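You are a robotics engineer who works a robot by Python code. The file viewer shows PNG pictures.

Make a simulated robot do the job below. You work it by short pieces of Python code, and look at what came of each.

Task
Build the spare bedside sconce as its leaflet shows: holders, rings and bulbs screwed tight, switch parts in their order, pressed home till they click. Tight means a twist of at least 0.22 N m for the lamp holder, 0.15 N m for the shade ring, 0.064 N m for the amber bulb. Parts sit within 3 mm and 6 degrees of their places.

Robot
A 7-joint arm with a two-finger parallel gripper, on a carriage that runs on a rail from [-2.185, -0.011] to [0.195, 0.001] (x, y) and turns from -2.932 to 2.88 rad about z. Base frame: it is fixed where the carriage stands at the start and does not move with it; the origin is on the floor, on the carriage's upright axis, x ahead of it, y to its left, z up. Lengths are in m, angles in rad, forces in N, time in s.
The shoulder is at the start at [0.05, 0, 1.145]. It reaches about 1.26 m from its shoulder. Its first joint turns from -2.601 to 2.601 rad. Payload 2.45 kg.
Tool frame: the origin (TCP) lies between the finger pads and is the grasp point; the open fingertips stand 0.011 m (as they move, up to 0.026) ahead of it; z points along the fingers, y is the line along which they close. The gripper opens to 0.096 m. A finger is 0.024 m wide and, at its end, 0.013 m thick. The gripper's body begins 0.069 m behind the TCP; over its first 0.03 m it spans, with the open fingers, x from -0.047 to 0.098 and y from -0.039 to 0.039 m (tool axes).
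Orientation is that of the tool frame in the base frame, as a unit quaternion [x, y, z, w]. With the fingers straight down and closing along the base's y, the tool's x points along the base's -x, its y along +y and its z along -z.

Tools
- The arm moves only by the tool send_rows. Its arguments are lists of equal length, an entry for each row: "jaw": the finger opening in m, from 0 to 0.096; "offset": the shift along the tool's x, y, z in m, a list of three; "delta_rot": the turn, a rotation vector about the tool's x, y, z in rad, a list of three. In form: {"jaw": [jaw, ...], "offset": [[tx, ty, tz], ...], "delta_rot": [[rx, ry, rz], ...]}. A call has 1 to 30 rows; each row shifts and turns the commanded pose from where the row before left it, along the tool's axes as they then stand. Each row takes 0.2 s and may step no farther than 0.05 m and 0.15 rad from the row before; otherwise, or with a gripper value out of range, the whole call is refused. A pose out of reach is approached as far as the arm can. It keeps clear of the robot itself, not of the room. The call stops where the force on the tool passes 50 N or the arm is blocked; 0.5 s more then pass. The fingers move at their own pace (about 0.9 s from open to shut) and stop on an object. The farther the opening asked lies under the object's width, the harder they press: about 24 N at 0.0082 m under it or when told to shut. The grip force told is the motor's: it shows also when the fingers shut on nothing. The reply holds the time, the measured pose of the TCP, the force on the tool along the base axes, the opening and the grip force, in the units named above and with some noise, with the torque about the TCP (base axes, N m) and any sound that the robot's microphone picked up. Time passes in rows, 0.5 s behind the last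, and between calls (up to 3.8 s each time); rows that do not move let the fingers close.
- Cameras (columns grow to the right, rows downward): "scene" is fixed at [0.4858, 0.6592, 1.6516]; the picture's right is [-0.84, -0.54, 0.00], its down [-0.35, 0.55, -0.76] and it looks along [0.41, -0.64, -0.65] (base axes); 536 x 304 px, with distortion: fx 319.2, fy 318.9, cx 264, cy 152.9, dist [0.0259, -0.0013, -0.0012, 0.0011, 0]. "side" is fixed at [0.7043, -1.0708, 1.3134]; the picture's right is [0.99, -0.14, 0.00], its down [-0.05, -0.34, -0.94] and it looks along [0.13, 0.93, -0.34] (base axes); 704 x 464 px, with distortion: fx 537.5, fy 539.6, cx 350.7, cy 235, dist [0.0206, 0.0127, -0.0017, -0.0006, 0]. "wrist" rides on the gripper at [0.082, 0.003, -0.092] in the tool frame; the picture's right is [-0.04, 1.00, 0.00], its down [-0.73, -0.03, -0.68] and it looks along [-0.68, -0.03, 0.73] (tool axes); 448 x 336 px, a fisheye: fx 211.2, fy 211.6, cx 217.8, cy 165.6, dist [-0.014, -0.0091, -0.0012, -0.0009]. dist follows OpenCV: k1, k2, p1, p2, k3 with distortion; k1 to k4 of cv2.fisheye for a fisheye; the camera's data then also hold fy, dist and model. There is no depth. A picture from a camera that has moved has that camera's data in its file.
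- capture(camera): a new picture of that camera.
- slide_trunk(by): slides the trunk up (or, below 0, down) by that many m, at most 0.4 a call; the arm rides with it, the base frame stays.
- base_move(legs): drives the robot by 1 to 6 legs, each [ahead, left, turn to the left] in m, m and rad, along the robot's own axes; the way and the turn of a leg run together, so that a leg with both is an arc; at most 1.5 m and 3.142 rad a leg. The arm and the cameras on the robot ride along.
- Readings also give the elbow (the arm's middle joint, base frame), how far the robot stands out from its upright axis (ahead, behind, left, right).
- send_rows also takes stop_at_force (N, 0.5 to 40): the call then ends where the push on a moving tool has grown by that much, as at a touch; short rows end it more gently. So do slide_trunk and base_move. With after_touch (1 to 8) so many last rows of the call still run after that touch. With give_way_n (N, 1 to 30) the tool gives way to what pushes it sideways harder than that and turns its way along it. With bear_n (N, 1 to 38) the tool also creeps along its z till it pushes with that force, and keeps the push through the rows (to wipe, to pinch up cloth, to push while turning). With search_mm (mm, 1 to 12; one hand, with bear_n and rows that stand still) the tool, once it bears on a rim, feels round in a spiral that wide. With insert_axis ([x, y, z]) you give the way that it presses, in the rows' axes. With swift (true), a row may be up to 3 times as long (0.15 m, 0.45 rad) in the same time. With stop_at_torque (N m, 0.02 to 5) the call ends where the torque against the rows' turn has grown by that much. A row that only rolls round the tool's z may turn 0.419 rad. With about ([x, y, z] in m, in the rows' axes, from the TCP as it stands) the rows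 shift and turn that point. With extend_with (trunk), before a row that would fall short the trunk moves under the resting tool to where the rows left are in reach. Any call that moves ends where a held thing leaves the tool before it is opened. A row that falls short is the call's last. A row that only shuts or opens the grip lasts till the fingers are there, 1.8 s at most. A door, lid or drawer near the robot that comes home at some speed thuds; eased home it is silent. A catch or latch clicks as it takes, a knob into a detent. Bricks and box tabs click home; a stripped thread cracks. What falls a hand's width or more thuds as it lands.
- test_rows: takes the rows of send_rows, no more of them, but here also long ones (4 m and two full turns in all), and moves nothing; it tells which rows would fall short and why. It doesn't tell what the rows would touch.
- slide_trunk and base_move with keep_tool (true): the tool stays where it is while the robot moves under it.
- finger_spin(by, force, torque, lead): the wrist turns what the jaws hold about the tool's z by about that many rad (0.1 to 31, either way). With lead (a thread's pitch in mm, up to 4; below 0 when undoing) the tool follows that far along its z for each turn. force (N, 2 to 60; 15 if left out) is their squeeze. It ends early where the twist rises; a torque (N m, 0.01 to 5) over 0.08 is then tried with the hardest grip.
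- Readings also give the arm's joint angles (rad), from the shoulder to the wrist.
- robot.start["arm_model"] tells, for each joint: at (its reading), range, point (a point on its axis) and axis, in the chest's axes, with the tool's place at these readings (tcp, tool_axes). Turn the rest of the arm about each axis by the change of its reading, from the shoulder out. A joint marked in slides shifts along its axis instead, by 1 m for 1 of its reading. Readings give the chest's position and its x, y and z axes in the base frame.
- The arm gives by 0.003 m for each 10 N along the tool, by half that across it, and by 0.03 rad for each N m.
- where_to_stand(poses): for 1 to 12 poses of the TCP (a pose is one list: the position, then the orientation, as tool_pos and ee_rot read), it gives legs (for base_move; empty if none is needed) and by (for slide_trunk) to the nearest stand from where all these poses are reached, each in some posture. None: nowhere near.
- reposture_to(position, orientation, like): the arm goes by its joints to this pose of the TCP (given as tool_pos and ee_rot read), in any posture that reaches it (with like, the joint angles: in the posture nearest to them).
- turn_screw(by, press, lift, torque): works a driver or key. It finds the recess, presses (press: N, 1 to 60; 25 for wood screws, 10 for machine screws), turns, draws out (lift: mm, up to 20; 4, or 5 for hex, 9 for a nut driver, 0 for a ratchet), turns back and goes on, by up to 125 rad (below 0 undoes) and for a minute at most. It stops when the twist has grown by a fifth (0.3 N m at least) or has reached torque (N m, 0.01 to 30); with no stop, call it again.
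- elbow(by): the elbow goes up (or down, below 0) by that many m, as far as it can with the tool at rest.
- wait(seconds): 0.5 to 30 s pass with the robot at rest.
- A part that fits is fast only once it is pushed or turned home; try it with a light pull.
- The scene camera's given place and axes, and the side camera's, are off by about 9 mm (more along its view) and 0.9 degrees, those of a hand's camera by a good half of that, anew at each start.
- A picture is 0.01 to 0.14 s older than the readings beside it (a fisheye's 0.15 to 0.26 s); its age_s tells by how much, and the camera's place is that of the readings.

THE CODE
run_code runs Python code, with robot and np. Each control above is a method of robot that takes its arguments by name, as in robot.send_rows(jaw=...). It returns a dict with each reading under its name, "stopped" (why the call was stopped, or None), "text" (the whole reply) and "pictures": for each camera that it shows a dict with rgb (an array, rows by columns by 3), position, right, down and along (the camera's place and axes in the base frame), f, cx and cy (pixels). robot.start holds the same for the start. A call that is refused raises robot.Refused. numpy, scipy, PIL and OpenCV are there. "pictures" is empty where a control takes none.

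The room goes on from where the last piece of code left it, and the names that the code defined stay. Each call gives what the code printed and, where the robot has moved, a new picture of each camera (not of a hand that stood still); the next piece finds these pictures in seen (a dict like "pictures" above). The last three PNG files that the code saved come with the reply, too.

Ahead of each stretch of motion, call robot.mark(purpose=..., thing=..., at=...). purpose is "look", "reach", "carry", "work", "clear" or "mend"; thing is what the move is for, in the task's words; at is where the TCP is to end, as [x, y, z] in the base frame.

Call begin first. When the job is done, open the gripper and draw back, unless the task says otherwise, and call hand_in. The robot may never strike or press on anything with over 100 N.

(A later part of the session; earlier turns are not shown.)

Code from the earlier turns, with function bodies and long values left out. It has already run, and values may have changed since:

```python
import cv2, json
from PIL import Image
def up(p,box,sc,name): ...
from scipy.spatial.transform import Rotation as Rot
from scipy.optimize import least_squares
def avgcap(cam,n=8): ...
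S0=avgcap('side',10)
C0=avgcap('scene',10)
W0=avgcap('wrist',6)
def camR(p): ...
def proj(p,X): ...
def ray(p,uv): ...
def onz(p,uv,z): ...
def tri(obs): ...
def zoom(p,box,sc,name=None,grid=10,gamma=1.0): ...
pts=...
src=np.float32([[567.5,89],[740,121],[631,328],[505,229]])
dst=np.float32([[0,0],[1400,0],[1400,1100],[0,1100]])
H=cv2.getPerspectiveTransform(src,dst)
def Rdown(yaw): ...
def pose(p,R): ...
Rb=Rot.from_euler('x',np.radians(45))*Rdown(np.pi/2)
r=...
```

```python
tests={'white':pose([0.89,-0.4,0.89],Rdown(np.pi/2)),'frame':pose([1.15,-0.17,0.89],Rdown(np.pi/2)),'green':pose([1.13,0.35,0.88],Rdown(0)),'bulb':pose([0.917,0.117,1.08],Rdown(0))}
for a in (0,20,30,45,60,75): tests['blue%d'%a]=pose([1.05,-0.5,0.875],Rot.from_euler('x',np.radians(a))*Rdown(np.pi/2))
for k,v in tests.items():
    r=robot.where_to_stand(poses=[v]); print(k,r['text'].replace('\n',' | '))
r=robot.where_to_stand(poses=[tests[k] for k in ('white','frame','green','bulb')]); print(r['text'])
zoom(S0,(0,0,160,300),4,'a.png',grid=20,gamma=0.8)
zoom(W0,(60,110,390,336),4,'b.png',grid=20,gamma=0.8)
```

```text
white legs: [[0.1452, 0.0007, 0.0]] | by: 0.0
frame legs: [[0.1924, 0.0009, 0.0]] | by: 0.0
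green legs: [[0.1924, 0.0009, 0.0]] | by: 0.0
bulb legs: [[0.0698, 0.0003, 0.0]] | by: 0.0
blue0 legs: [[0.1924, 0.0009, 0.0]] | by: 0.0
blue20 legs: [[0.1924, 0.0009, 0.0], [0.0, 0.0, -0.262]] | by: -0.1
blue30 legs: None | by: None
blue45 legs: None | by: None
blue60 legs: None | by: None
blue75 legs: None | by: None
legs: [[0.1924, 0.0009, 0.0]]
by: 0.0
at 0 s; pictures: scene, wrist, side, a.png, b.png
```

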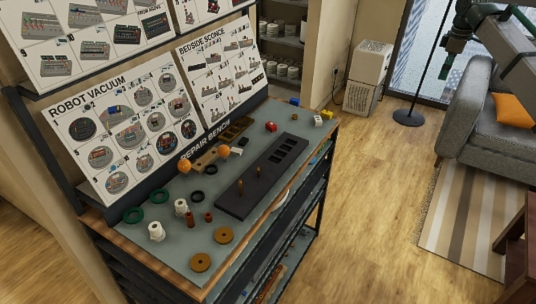

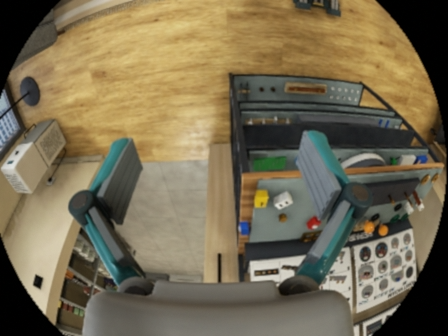

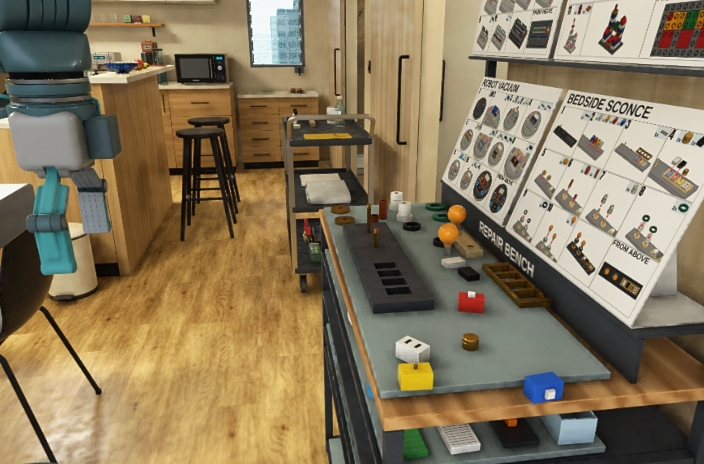

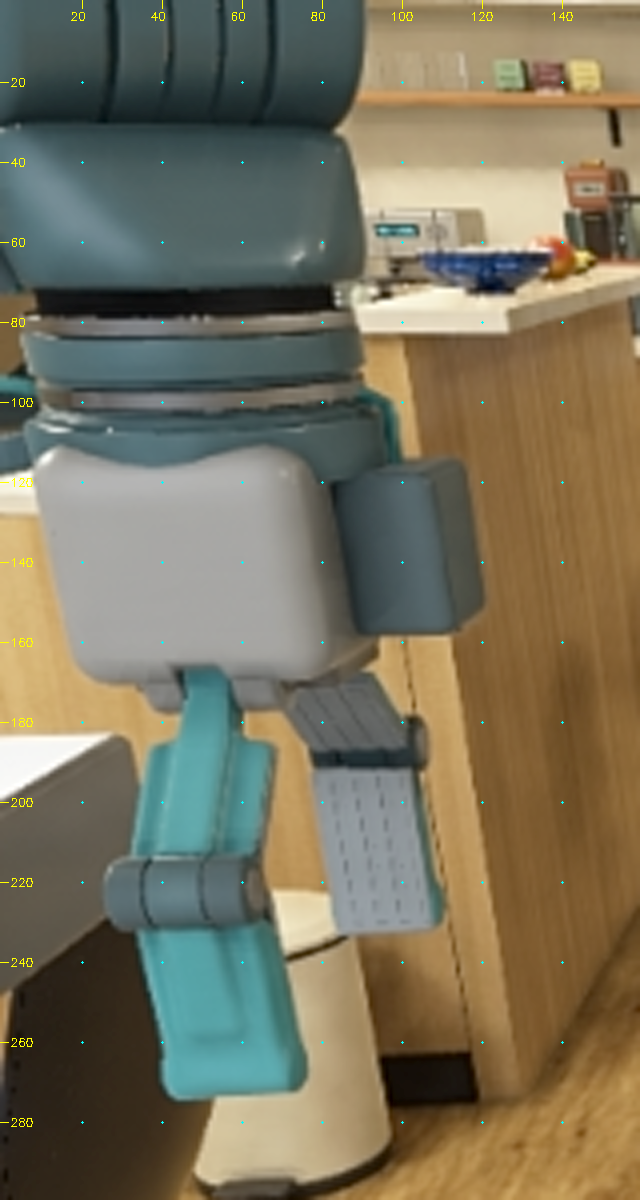

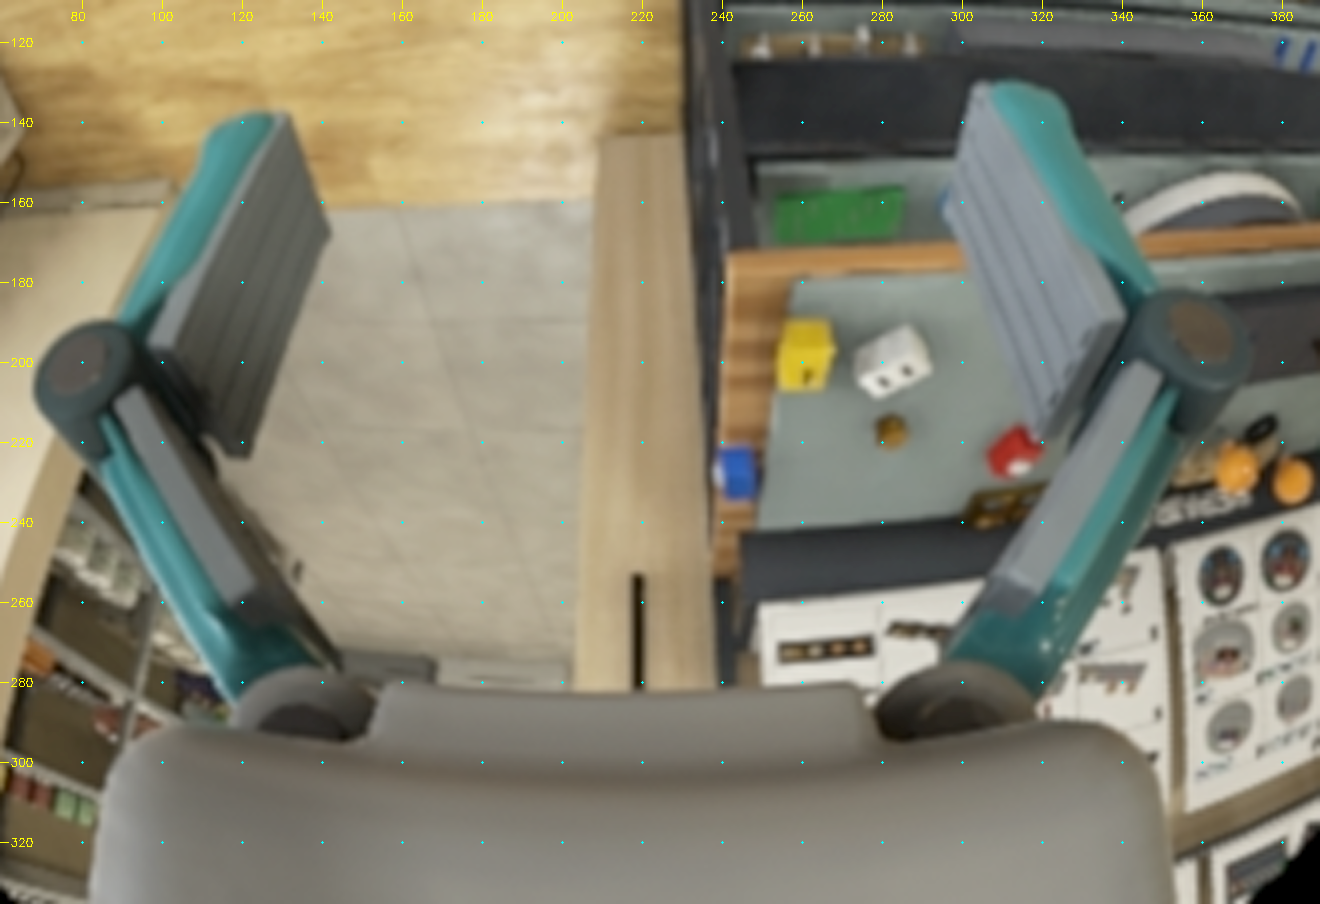

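```python
c=onz(S0,[(395.5,342.5),(407,335),(429.5,345.5),(418.5,351.5)],0.891); print('white top',c, c.mean(0))
c=onz(S0,[(397.7,363.5),(428.8,362),(433,372.5),(400,374.5)],0.891); print('yellow top',c, c.mean(0))
c=onz(S0,[(459,291.5),(483.3,293.3)],0.891); print('red top back',c)
c=onz(S0,[(457.5,310.5),(482.7,312.7)],0.864); print('red bottom front',c)
c=onz(S0,[(373,262.7),(394.3,261.7),(397.3,267.3),(375.7,268.3),(384.5,287.7),(408,286.2),(411.7,293),(387.2,294.3)],0.882); print('pockets',c)
robot.mark(purpose='reach',thing='white socket module',at=[0.70,-0.566,1.14])
r=robot.base_move(legs=[[0.19,0.0009,0.0]]); print(r['text'])
w=robot.capture(camera='wrist')['pictures']['wrist']; print(w['position'],w['along'],w['right'])
```

```text
white top [[ 0.8675 -0.3941  0.891 ]
 [ 0.8895 -0.3757  0.891 ]
 [ 0.9151 -0.4092  0.891 ]
 [ 0.895  -0.4225  0.891 ]] [ 0.8918 -0.4004  0.891 ]
yellow top [[ 0.8586 -0.4479  0.891 ]
 [ 0.9023 -0.4504  0.891 ]
 [ 0.901  -0.4754  0.891 ]
 [ 0.8559 -0.4737  0.891 ]] [ 0.8795 -0.4619  0.891 ]
red top back [[ 1.0164 -0.2434  0.891 ]
 [ 1.0564 -0.2563  0.891 ]]
red bottom front [[ 1.009  -0.2627  0.864 ]
 [ 1.0499 -0.2766  0.864 ]]
pockets [[ 0.8924 -0.0728  0.882 ]
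 [ 0.9367 -0.0738  0.882 ]
 [ 0.9364 -0.1028  0.882 ]
 [ 0.8926 -0.1016  0.882 ]
 [ 0.8923 -0.1912  0.882 ]
 [ 0.9367 -0.1911  0.882 ]
 [ 0.9366 -0.2196  0.882 ]
 [ 0.8917 -0.2185  0.882 ]]
time: 1.8
tool_pos: [0.7007, -0.5665, 1.141]
ee_rot: [0.001, 1.0, -0.001, 0.0]
force: [-0.5, 0.1, 0.5]
ft_torque: [-0.01, 0.0, -0.03]
opening: 0.096
gripper_force: 0.1
joint angles: [0.887, 1.855, 0.15, 0.15, 0.0, -1.854, -0.887]
elbow: [0.6358, -0.4908, 1.3282]
trunk travel left (down, up): [-0.65, 0.06]
robot x, y, heading: [0.1926, -0.0003, 0.001]
stands out: [0.563, 2.585, 0.299, 0.634]
chest position: [0.19, 0.0009, 1.1457]
chest axes: [[1.0, -0.0023, -0.0003], [0.0023, 1.0, 0.0], [0.0003, 0.0, 1.0]]
[ 0.6167 -0.562   1.2326] [ 0.6785 -0.0292 -0.734 ] [ 0.0428  0.9991 -0.0002]
at 2 s; pictures: scene, wrist, side
```

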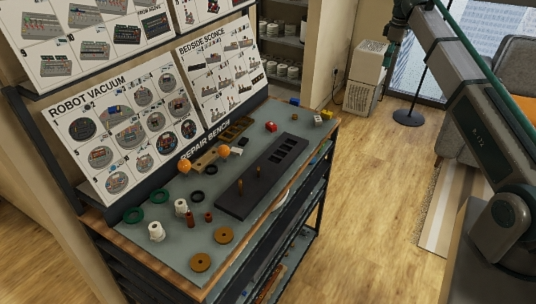

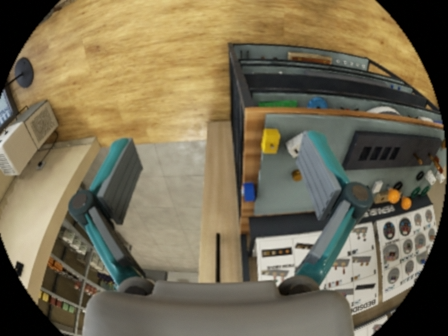

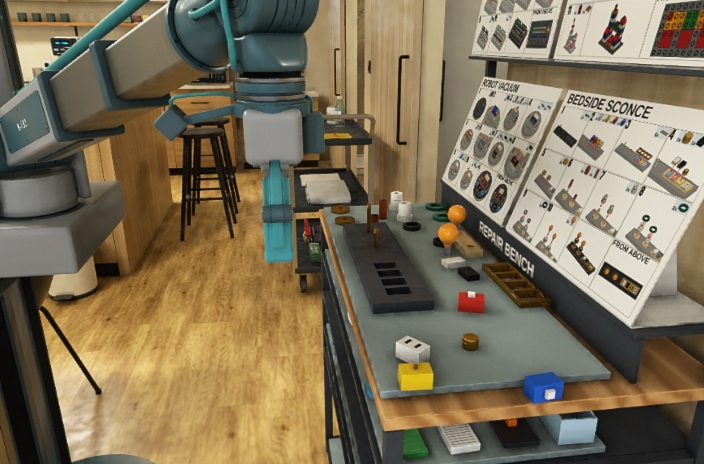

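```python
W1=avgcap('wrist',6); S1=avgcap('side',6)
class St: pass
G=St(); G.p=np.array([0.7004,-0.5655,1.1403]); G.R=Rdown(0); G.jaw=0.096; G.last=r; G.log=[]
def meas(r): return np.array(r['tool_pos']),Rot.from_quat(r['ee_rot'])
def yawof(R):
    y=R.apply([0,1,0]); return np.degrees(np.arctan2(y[1],y[0]))-90
def rows_from(poses,p0=None,R0=None):
    p=G.p.copy() if p0 is None else p0; R=G.R if R0 is None else R0
    J=[];O=[];D=[]
    for q,Q,j in poses:
        O.append([float(v) for v in R.inv().apply(q-p)]); D.append([float(v) for v in (R.inv()*Q).as_rotvec()]); J.append(float(j)); p=np.array(q,float);R=Q
    return dict(jaw=J,offset=O,delta_rot=D)
def path(wps,v=0.04,w=0.13,blend=0.025,nmin=1):
    # wps: list of (pos,Rot or None,jaw or None); rounded corners, eased ends
    P=[G.p.copy()];Q=[G.R];J=[G.jaw]
    for wp in wps:
        wp=tuple(wp)+(None,)*(3-len(wp))
        P.append(np.array(wp[0],float)); Q.append(Q[-1] if wp[1] is None else wp[1]); J.append(J[-1] if wp[2] is None else wp[2])
    L=[max(np.linalg.norm(P[i+1]-P[i])/v,(Q[i].inv()*Q[i+1]).magnitude()/w,1e-6) for i in range(len(wps))]
    S=np.r_[0,np.cumsum(L)]; T=S[-1]
    def raw(s):
        i=int(min(max(np.searchsorted(S,s,side='right')-1,0),len(L)-1)); f=min(max((s-S[i])/L[i],0),1)
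        return P[i]+f*(P[i+1]-P[i]), Q[i]*Rot.from_rotvec(f*(Q[i].inv()*Q[i+1]).as_rotvec()), J[i]+f*(J[i+1]-J[i])
    def at(s):
        p,R,j=raw(s)
        for i in range(1,len(S)-1):
            b=min(blend/v,L[i-1]/2,L[i]/2)
            if abs(s-S[i])<b:
                t=(s-S[i]+b)/(2*b); p=(1-t)**2*raw(S[i]-b)[0]+2*t*(1-t)*P[i]+t*t*raw(S[i]+b)[0]
        return p,R,j
    n=max(nmin,int(np.ceil(T+1.0))) if T>0.3 else nmin
    wts=np.ones(n)
    if n>=3: wts[0]=0.6; wts[-1]=0.4
    ss=np.cumsum(wts)/wts.sum()*T
    out=[at(s) for s in ss]
    # the fingers are told their end opening of the leg at once (they have their own pace)
    res=[]
    for s,(p,R,j) in zip(ss,out):
        i=int(min(max(np.searchsorted(S,s-1e-9,side='left')-1,0),len(L)-1)); res.append((p,R,J[i+1]))
    return res
def show(r):
    p,R=meas(r); z=R.apply([0,0,1])
    print('t',r['time'],'pos',p,'yaw %.1f'%yawof(R),'z',z,'F',r['force'],'T',r['ft_torque'],'open',r['opening'],'grip',r['gripper_force'],'stop:',r['stopped'])
    known=('time','tool_pos','ee_rot','force:','ft_torque','opening','gripper_force','joint angles','elbow','trunk travel','robot x','stands out','chest')
    for l in r['text'].split('\n'):
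        if not l.startswith(known): print('   >',l)
def send(poses,**kw):
    r=None
    for k in range(0,len(poses),30):
        ch=poses[k:k+30]
        r=robot.send_rows(**rows_from(ch),**kw); G.last=r; G.jaw=ch[-1][2]
        if r['stopped'] or kw.get('bear_n') or kw.get('give_way_n'):
            G.p,G.R=meas(r)
            if r['stopped']: break
        else: G.p,G.R=np.array(ch[-1][0],float),ch[-1][1]
    G.log.append((G.p.copy(),G.R,r)); show(r); return r
def go(*wps,v=0.04,w=0.13,blend=0.025,nmin=1,**kw): return send(path(list(wps),v,w,blend,nmin),**kw)
def Rd(deg): return Rdown(np.radians(deg))
VIEWS=[]
def look(name,n=5):
    w=avgcap('wrist',n); w['name']=name; w['cmd']=(G.p.copy(),G.R); w['meas']=meas(G.last); w['opening']=G.last['opening']; VIEWS.append(w); return w
W0.update(name='w0',cmd=(np.array([0.5104,-0.5655,1.1403]),Rd(0)),meas=meas(robot.start),opening=0.096); W1.update(name='w1',cmd=(G.p.copy(),G.R),meas=meas(r),opening=0.096); VIEWS+= [W0,W1]
robot.mark(purpose='reach',thing='white socket module',at=[0.892,-0.400,0.99])
r=go(([0.892,-0.400,0.99],Rd(38),0.058))
W2=look('w2'); S2=avgcap('side',6)
zoom(W2,(0,0,448,336),3,'a.png',grid=20,gamma=0.8)
print(r['text'])
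```

```text
t 4.7 pos [ 0.8906 -0.4005  0.9908] yaw 37.8 z [-0.0025  0.0012 -1.    ] F [-0.3, -0.4, -0.6] T [0.01, 0.01, 0.0] open 0.0577 grip 0.1 stop: None
   > joints allow a turn about the tool's z of: [4.189, -1.745]
time: 4.7
tool_pos: [0.8906, -0.4005, 0.9908]
ee_rot: [-0.324, 0.946, 0.001, -0.001]
force: [-0.3, -0.4, -0.6]
ft_torque: [0.01, 0.01, 0.0]
opening: 0.0577
gripper_force: 0.1
joint angles: [0.55, 1.651, 0.154, 0.154, 0.0, -1.653, -1.213]
elbow: [0.8083, -0.349, 1.1974]
joints allow a turn about the tool's z of: [4.189, -1.745]
trunk travel left (down, up): [-0.65, 0.06]
robot x, y, heading: [0.1895, -0.0008, 0.003]
stands out: [0.753, 2.586, 0.299, 0.471]
chest position: [0.1904, 0.0009, 1.1457]
chest axes: [[1.0, -0.0023, 0.0], [0.0023, 1.0, 0.0], [0.0, 0.0, 1.0]]
at 5 s; pictures: scene, wrist, side, a.png
```

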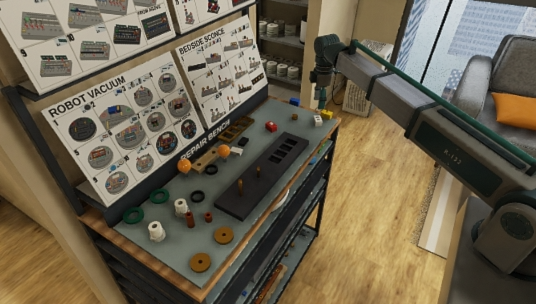

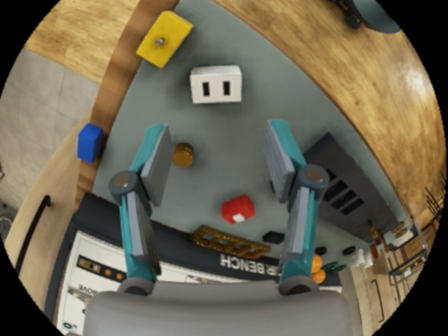

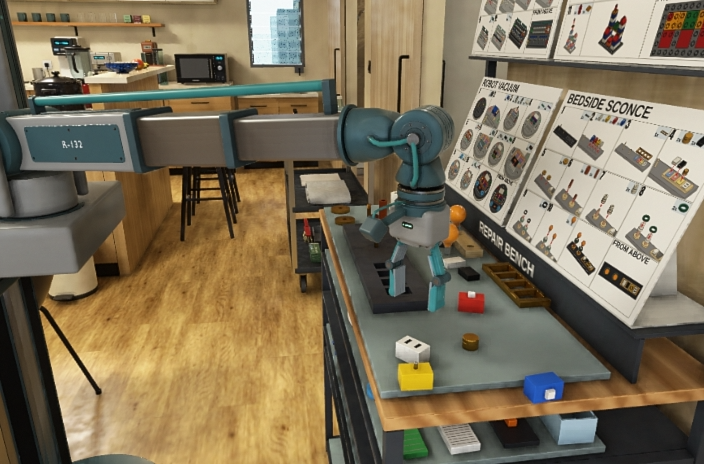

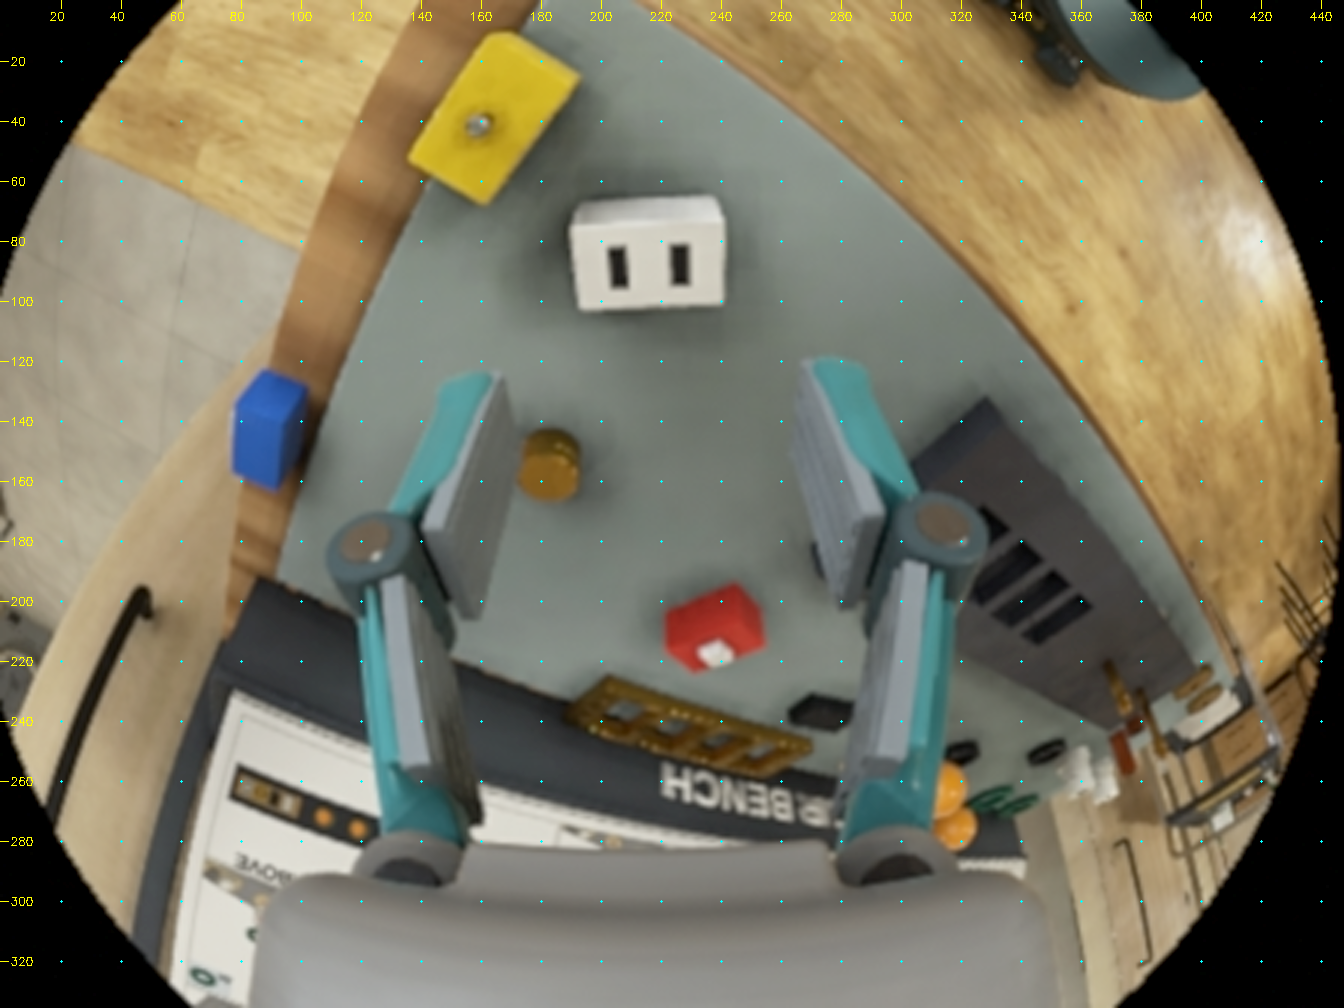

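```python
a=zoom(W2,(130,110,190,215),9,grid=10,gamma=0.8); b=zoom(W2,(250,110,310,215),9,grid=10,gamma=0.8)
Image.fromarray(np.hstack([a,b])).save('a.png')
a=zoom(W1,(90,122,155,232),9,grid=10,gamma=0.8); b=zoom(W1,(285,122,350,232),9,grid=10,gamma=0.8)
Image.fromarray(np.hstack([a,b])).save('b.png')
zoom(W2,(125,0,255,110),10,'c.png',grid=10)
for w in VIEWS:
    p,R=w['cmd']; print(R.inv().apply(w['position']-p), (camR(w)@R.as_matrix()).ravel())
    p,R=w['meas']; print('  ',R.inv().apply(w['position']-p), (camR(w)@R.as_matrix()).ravel())
```

```text
[ 0.0831  0.0038 -0.0931] [-0.039   0.9992  0.     -0.7334 -0.0287 -0.6792 -0.6786 -0.0265  0.734 ]
   [ 0.0836  0.0038 -0.0932] [-0.039   0.9992 -0.002  -0.7334 -0.03   -0.6791 -0.6786 -0.0251  0.734 ]
[ 0.0837  0.0035 -0.0923] [-0.0428  0.9991  0.0002 -0.7333 -0.0313 -0.6792 -0.6786 -0.0292  0.734 ]
   [ 0.084   0.0041 -0.0916] [-0.0408  0.9992 -0.0018 -0.7334 -0.0312 -0.6791 -0.6786 -0.0264  0.734 ]
[ 0.0822  0.0039 -0.0923] [-0.0426  0.9991 -0.0009 -0.7335 -0.0319 -0.679  -0.6784 -0.0283  0.7341]
   [ 0.0809  0.0034 -0.0914] [-0.0394  0.9992  0.0016 -0.7327 -0.0278 -0.68   -0.6794 -0.0279  0.7332]
at 5 s; pictures: a.png, b.png, c.png
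```

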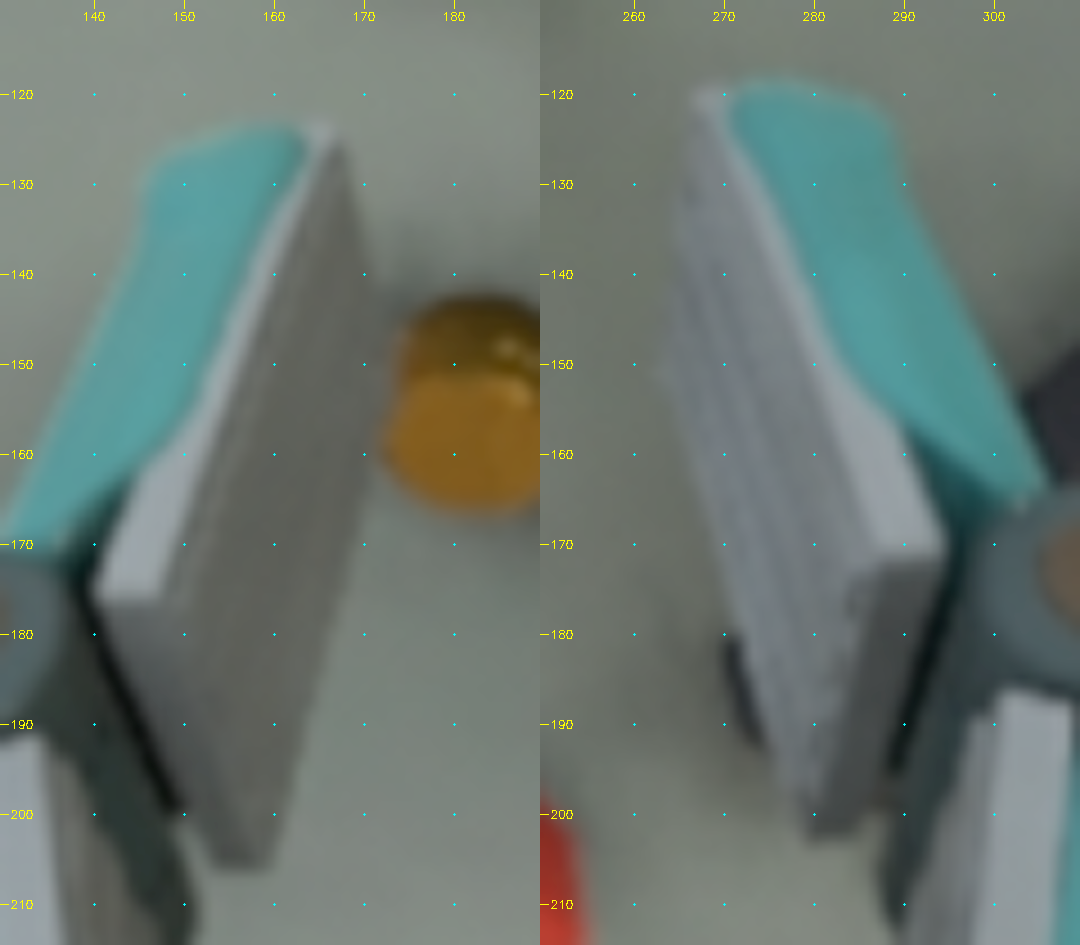

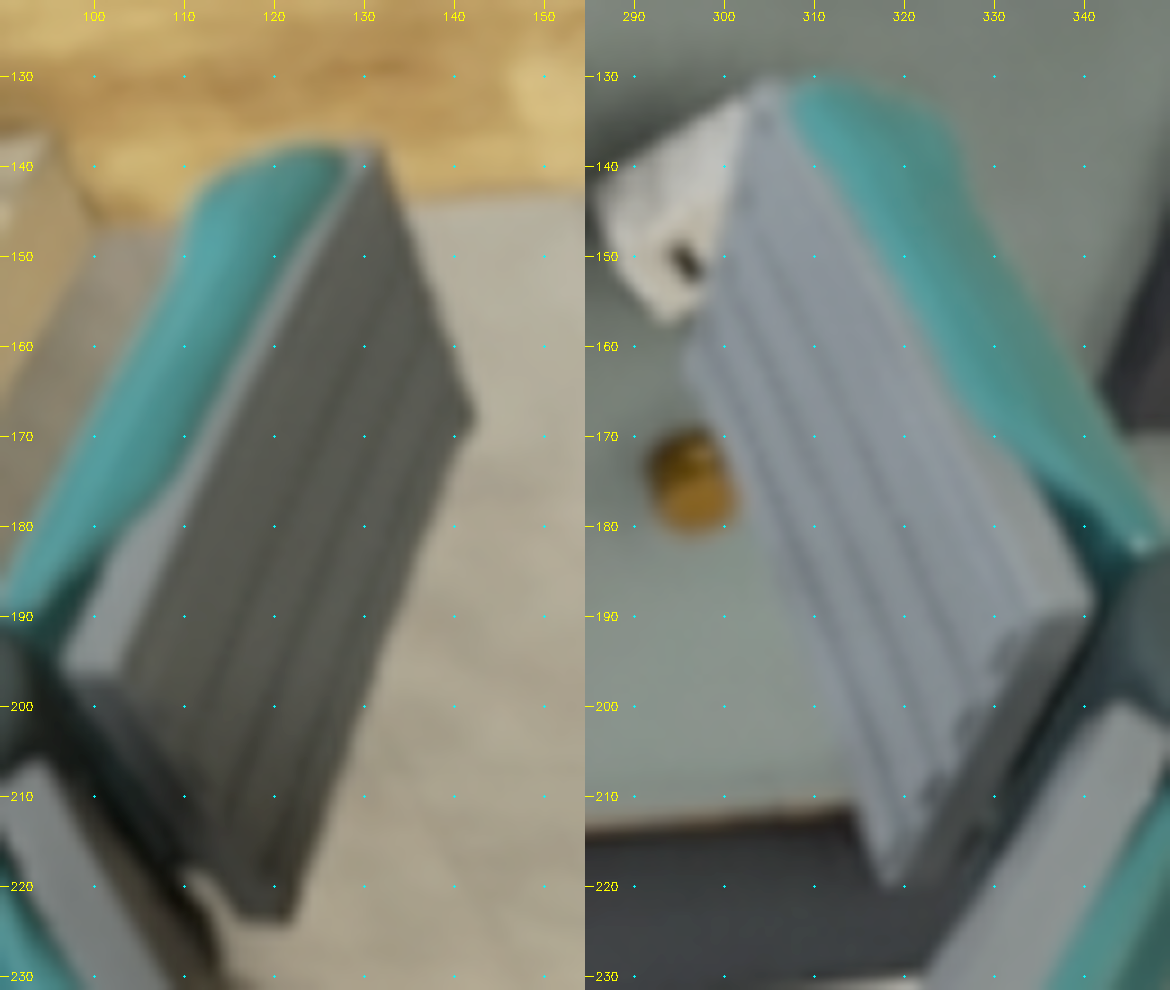

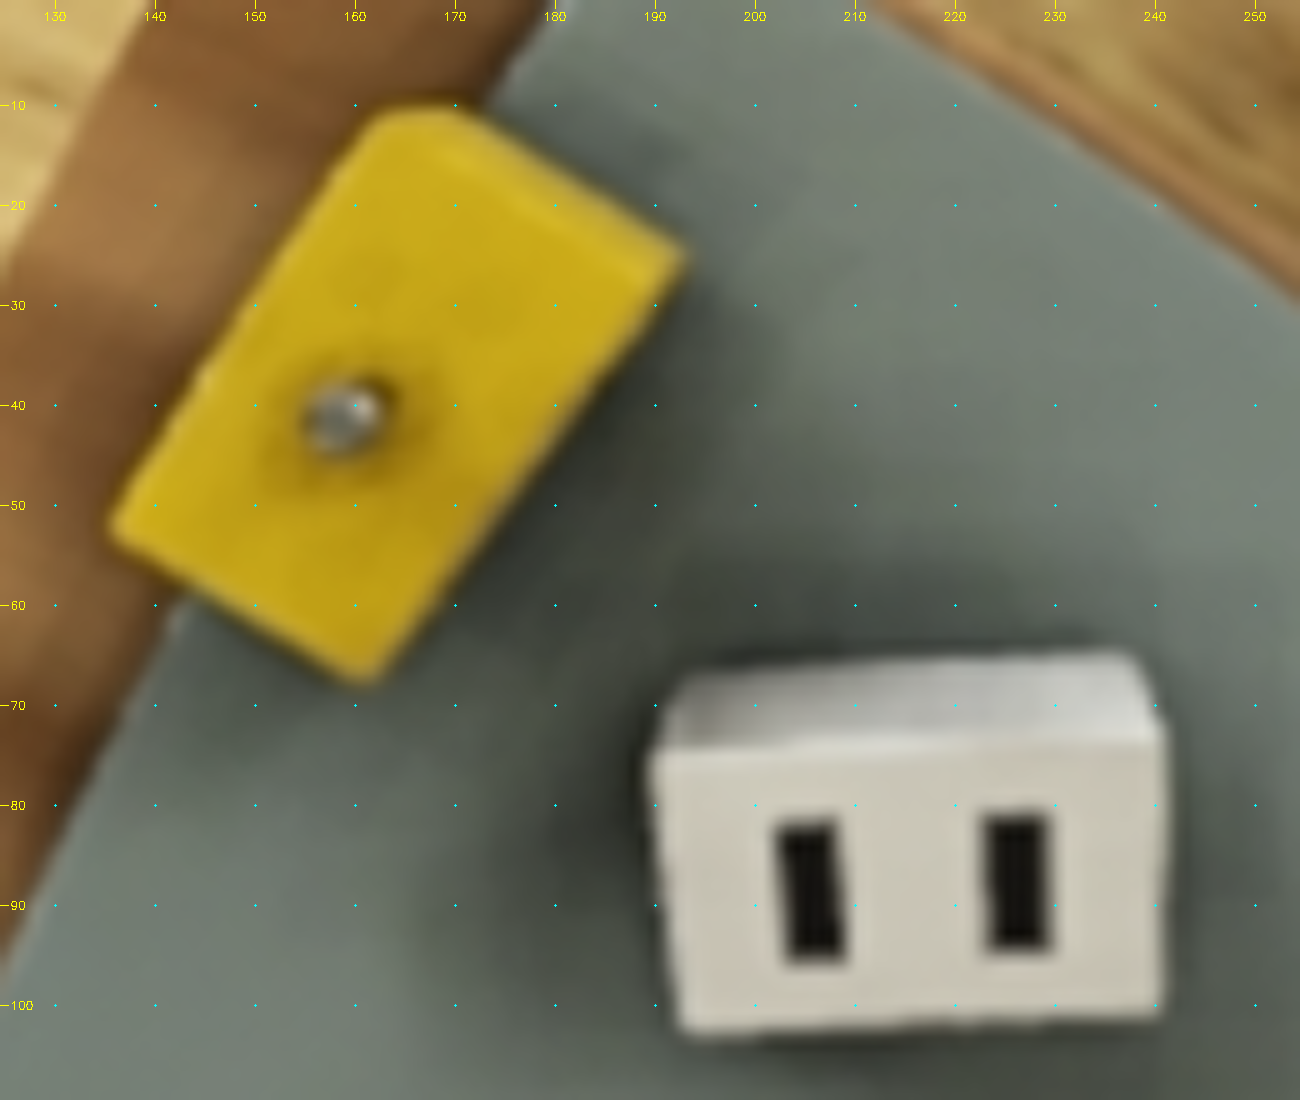

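```python
MP=np.array([0.0822,0.0034,-0.0923]); MR=camR(W0)@Rd(0).as_matrix()   # nominal mount: rows = cam axes in tool frame
def toolpose(w):
    Rt=camR(w).T@MR; return w['position']-Rt@MP, Rot.from_matrix(Rt)
def camt(he):  # camera in tool frame
    M=Rot.from_rotvec(he[3:]).as_matrix()@MR
    return dict(position=MP+he[:3],right=M[0],down=M[1],along=M[2],**{k:W0[k] for k in ('f','fy','cx','cy','dist','model')})
pads={0.096:[((-1,1,0),(132,137.5)),((-1,-1,0),(143,168.5)),((-1,1,1),(103,196.5)),((-1,-1,1),(122,224.5)),((1,1,0),(302.8,131)),((1,-1,0),(295,162)),((1,1,1),(333,190)),((1,-1,1),(317.5,220.3))],
0.058:[((-1,1,0),(167,123)),((-1,-1,0),(173,153)),((-1,1,1),(147.3,176.3)),((-1,-1,1),(159.7,206.3)),((1,1,0),(266.5,119.3)),((1,-1,0),(262.5,150.5)),((1,1,1),(286.5,172)),((1,-1,1),(279,203))]}
def padres(he,q):
    c=camt(he); hw,ln,t96,t58,dy=q; res=[]
    for o,l in pads.items():
        t=t96 if o==0.096 else t58
        for (sy,sx,b),uv in l: res+=list(proj(c,[sx*hw,sy*(o/2+dy),t-b*ln])[0]-uv)
    return np.array(res)/0.5
def f(x): return np.r_[padres(x[:6],x[6:]),x[:3]/0.003,x[3:6]/0.005,(x[8]-0.011)/0.0007,x[10]/0.0005]
s=least_squares(f,np.r_[np.zeros(6),0.012,0.04,0.011,0.022,0]); print(s.x, np.round(s.fun*0.5,1)); print(np.sqrt(np.diag(np.linalg.inv(s.jac.T@s.jac))))
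HE=s.x[:6].copy()
def wc(w,he=None):
    he=HE if he is None else he
    p,R=toolpose(w); c=camt(he); M=np.array([c['right'],c['down'],c['along']])@R.as_matrix().T
    q=dict(w); q.update(position=p+R.apply(c['position']),right=M[0],down=M[1],along=M[2]); return q
uv=[(189.3,74.6),(241.3,72.8),(240.8,101.3),(192.5,103.3)]
for cam in (W2,wc(W2)):
  for z in (0.886,0.891,0.896):
    c=onz(cam,uv,z); print(z,c.mean(0),np.linalg.norm(c-np.roll(c,1,0),axis=1),np.degrees(np.arctan2(*(c[1]-c[0]+c[2]-c[3])[[1,0]])))
print(tri([(wc(W2),(216,88)),(S0,(412.5,343.2)),(C0,(317.3,117.8))]))
print(toolpose(W2)[0])
```

```text
[-0.0075 -0.0002  0.0063 -0.0101  0.     -0.004   0.0116  0.0448  0.0107  0.0232  0.0016] [-0.3 -0.2 -1.1 -1.8  0.5  0.2  0.3  0.9  0.2  0.   0.7 -0.4  0.   0.  -0.5  0.2 -0.7  0.6 -0.3  0.1  0.8 -0.6  0.5  0.7  0.7  0.4  1.4 -0.5 -0.7 -0.7 -1.6
  0.7 -1.2 -0.   1.  -1.   0.  -0.4 -0.2  1.6]
[0.0005 0.0004 0.001  0.0036 0.0033 0.0015 0.0001 0.0004 0.0007 0.0007 0.0003]
0.886 [ 0.8893 -0.4034  0.886 ] [0.0315 0.0496 0.0309 0.0493] 127.802183268098
0.891 [ 0.8877 -0.4045  0.891 ] [0.0307 0.0483 0.0301 0.0481] 127.80218326809809
0.896 [ 0.8861 -0.4057  0.896 ] [0.0299 0.047  0.0293 0.0468] 127.80218326809798
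0.886 [ 0.8913 -0.4015  0.886 ] [0.0302 0.0478 0.0297 0.0475] 127.56168402449416
0.891 [ 0.8897 -0.4026  0.891 ] [0.0294 0.0466 0.0289 0.0463] 127.56168402449411
0.896 [ 0.8881 -0.4037  0.896 ] [0.0286 0.0453 0.0281 0.045 ] 127.56168402449411
(array([ 0.8916, -0.4011,  0.8907]), [array([0.1, 2.2]), array([-0. ,  0.7]), array([ 0.4, -0. ])])
[ 0.8918 -0.3998  0.99  ]
at 5 s; pictures: none, as the robot has not moved
```

```python
robot.mark(purpose='reach',thing='white socket module',at=[0.891,-0.4015,0.93])
r=go(([0.891,-0.4015,0.93],Rd(37.7),0.058),v=0.03)
W3=look('w3'); S3=avgcap('side',6); C3=avgcap('scene',6)
print(toolpose(W3)[0],yawof(toolpose(W3)[1]))
zoom(W3,(130,50,310,215),7,'a.png',grid=10,gamma=0.8)
zoom(S3,(370,280,470,400),9,'b.png',grid=10,gamma=0.8)
zoom(W3,(60,130,400,290),4,'c.png',grid=10,gamma=0.8)
```

```text
t 6.1 pos [ 0.8902 -0.401   0.9318] yaw 37.8 z [-0.0025  0.0012 -1.    ] F [0.5, 0.0, -0.3] T [0.02, 0.01, 0.04] open 0.0577 grip 0.1 stop: None
   > joints allow a turn about the tool's z of: [4.189, -1.745]
[ 0.8909 -0.401   0.9316] 37.834913117416306
at 6 s; pictures: scene, wrist, side, a.png, b.png, c.png
```

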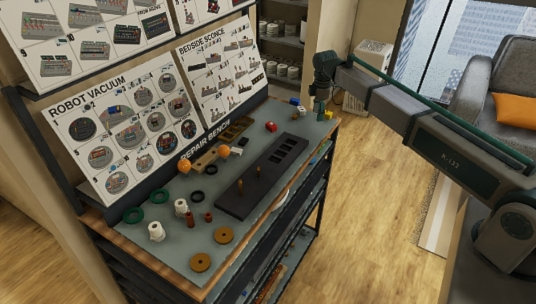

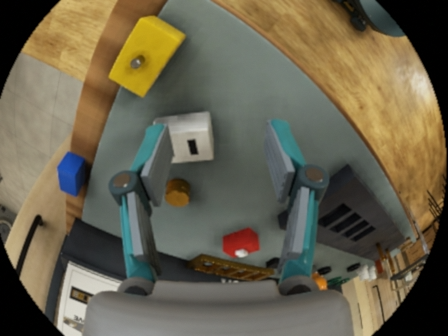

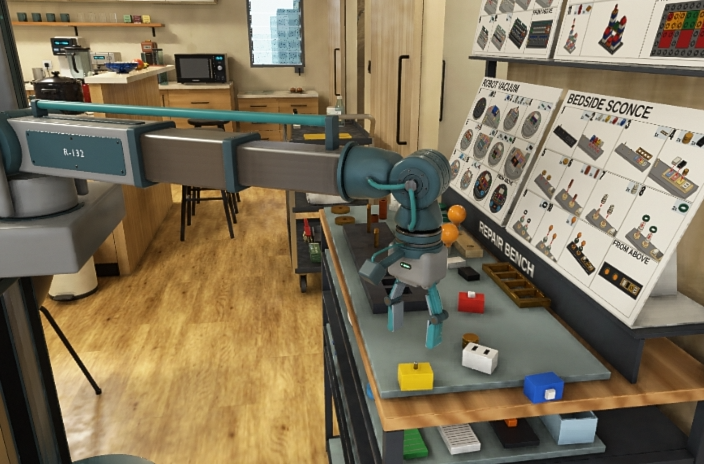

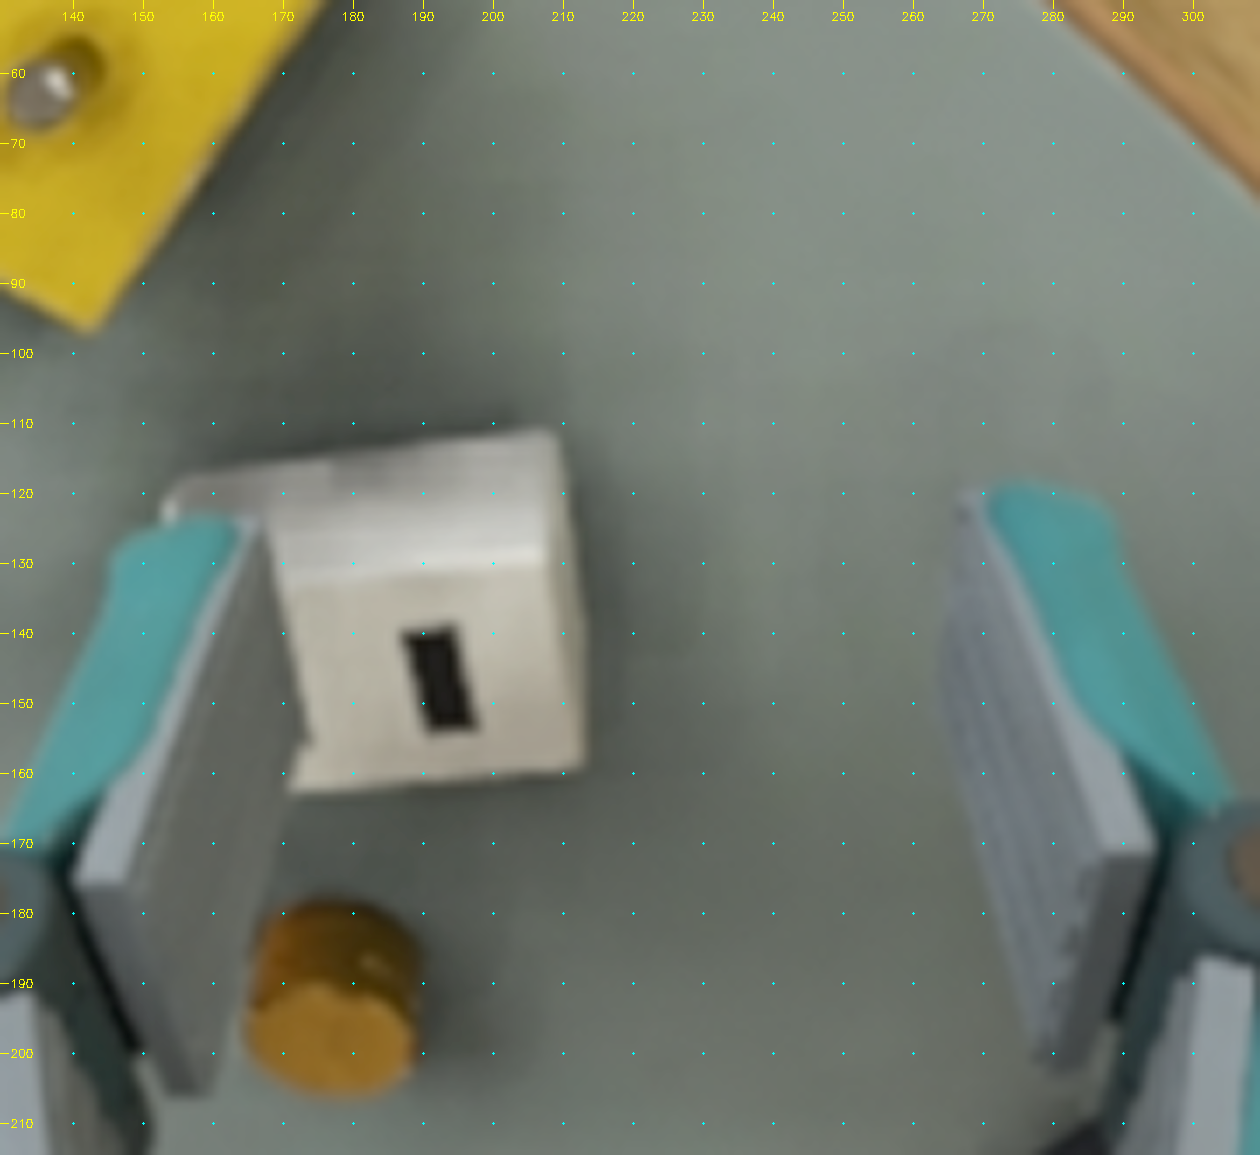

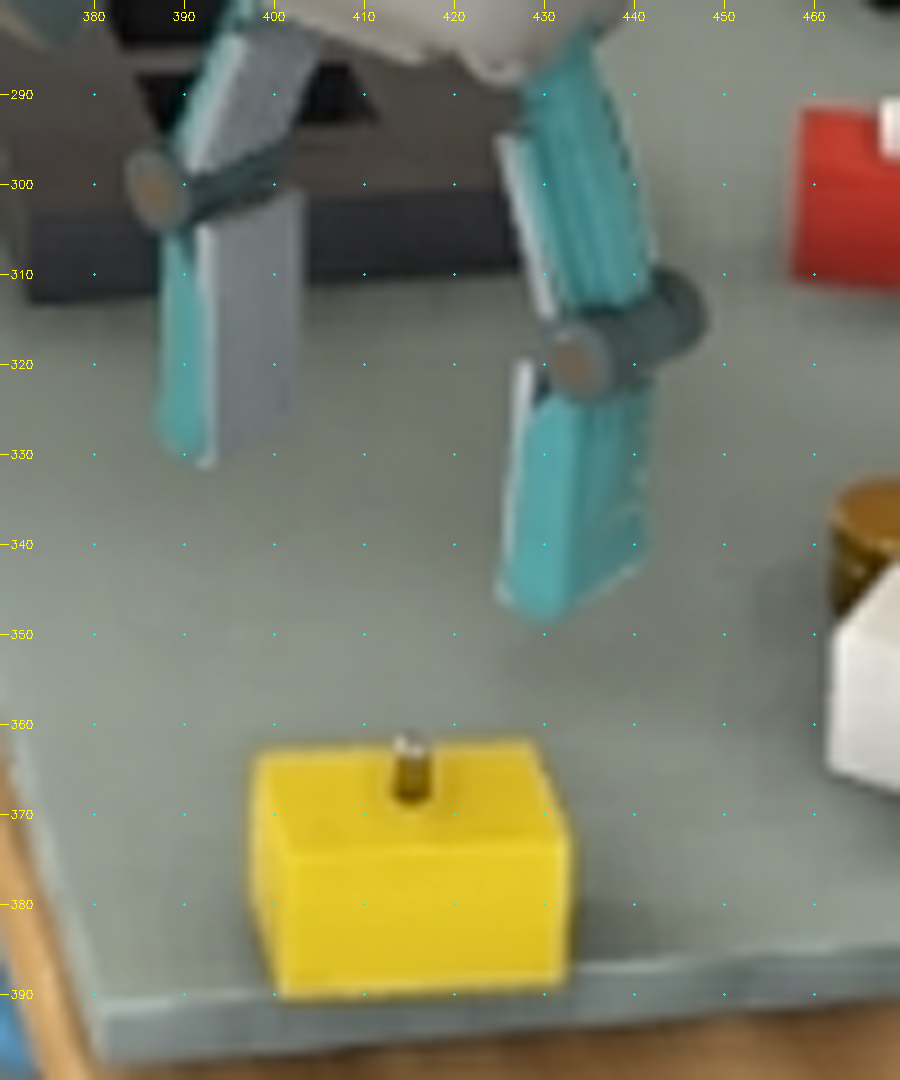

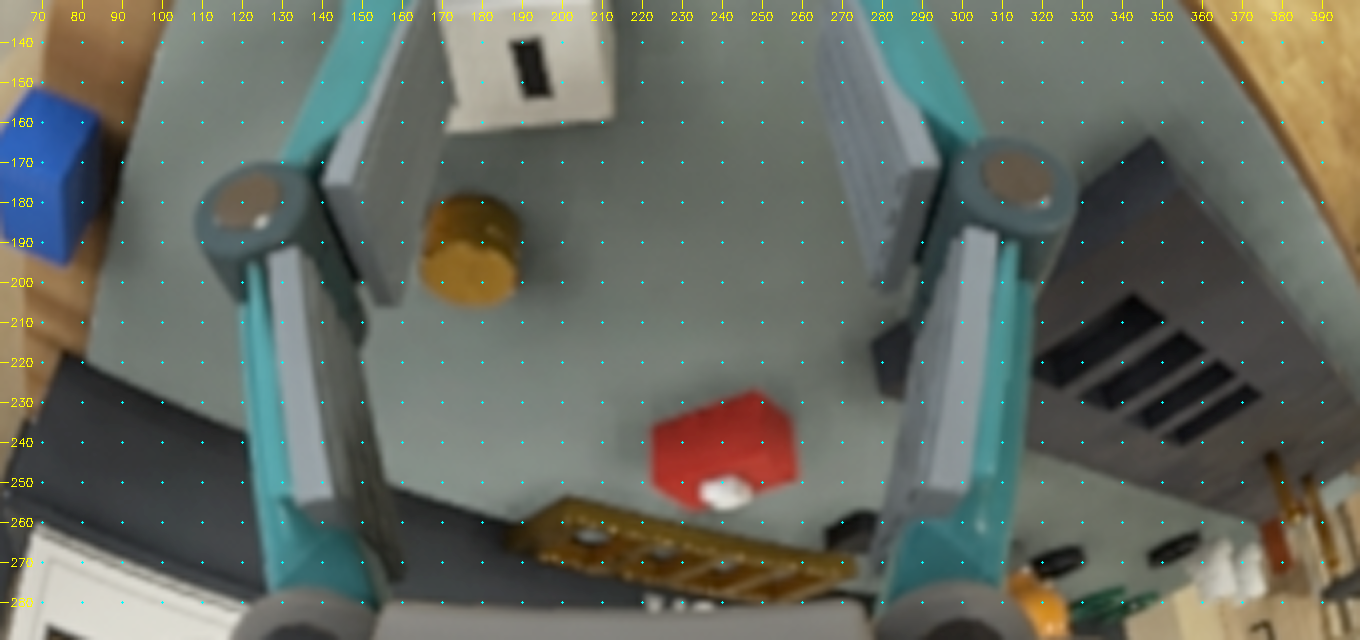

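```python
W4=look('w4'); S4=avgcap('side',6); C4=avgcap('scene',6)
print(W4['age_s'],S4['age_s'],W4['position'],W3['position'])
zoom(W4,(60,50,310,280),5,'a.png',grid=10,gamma=0.8)
zoom(S4,(370,280,570,410),6,'b.png',grid=10,gamma=0.8)
zoom(C4,(255,85,345,145),12,'c.png',grid=10,gamma=0.8)
```

```text
0.243 0.033 [ 0.8241 -0.4488  1.024 ] [ 0.8241 -0.4488  1.024 ]
at 6 s; pictures: a.png, b.png, c.png
```

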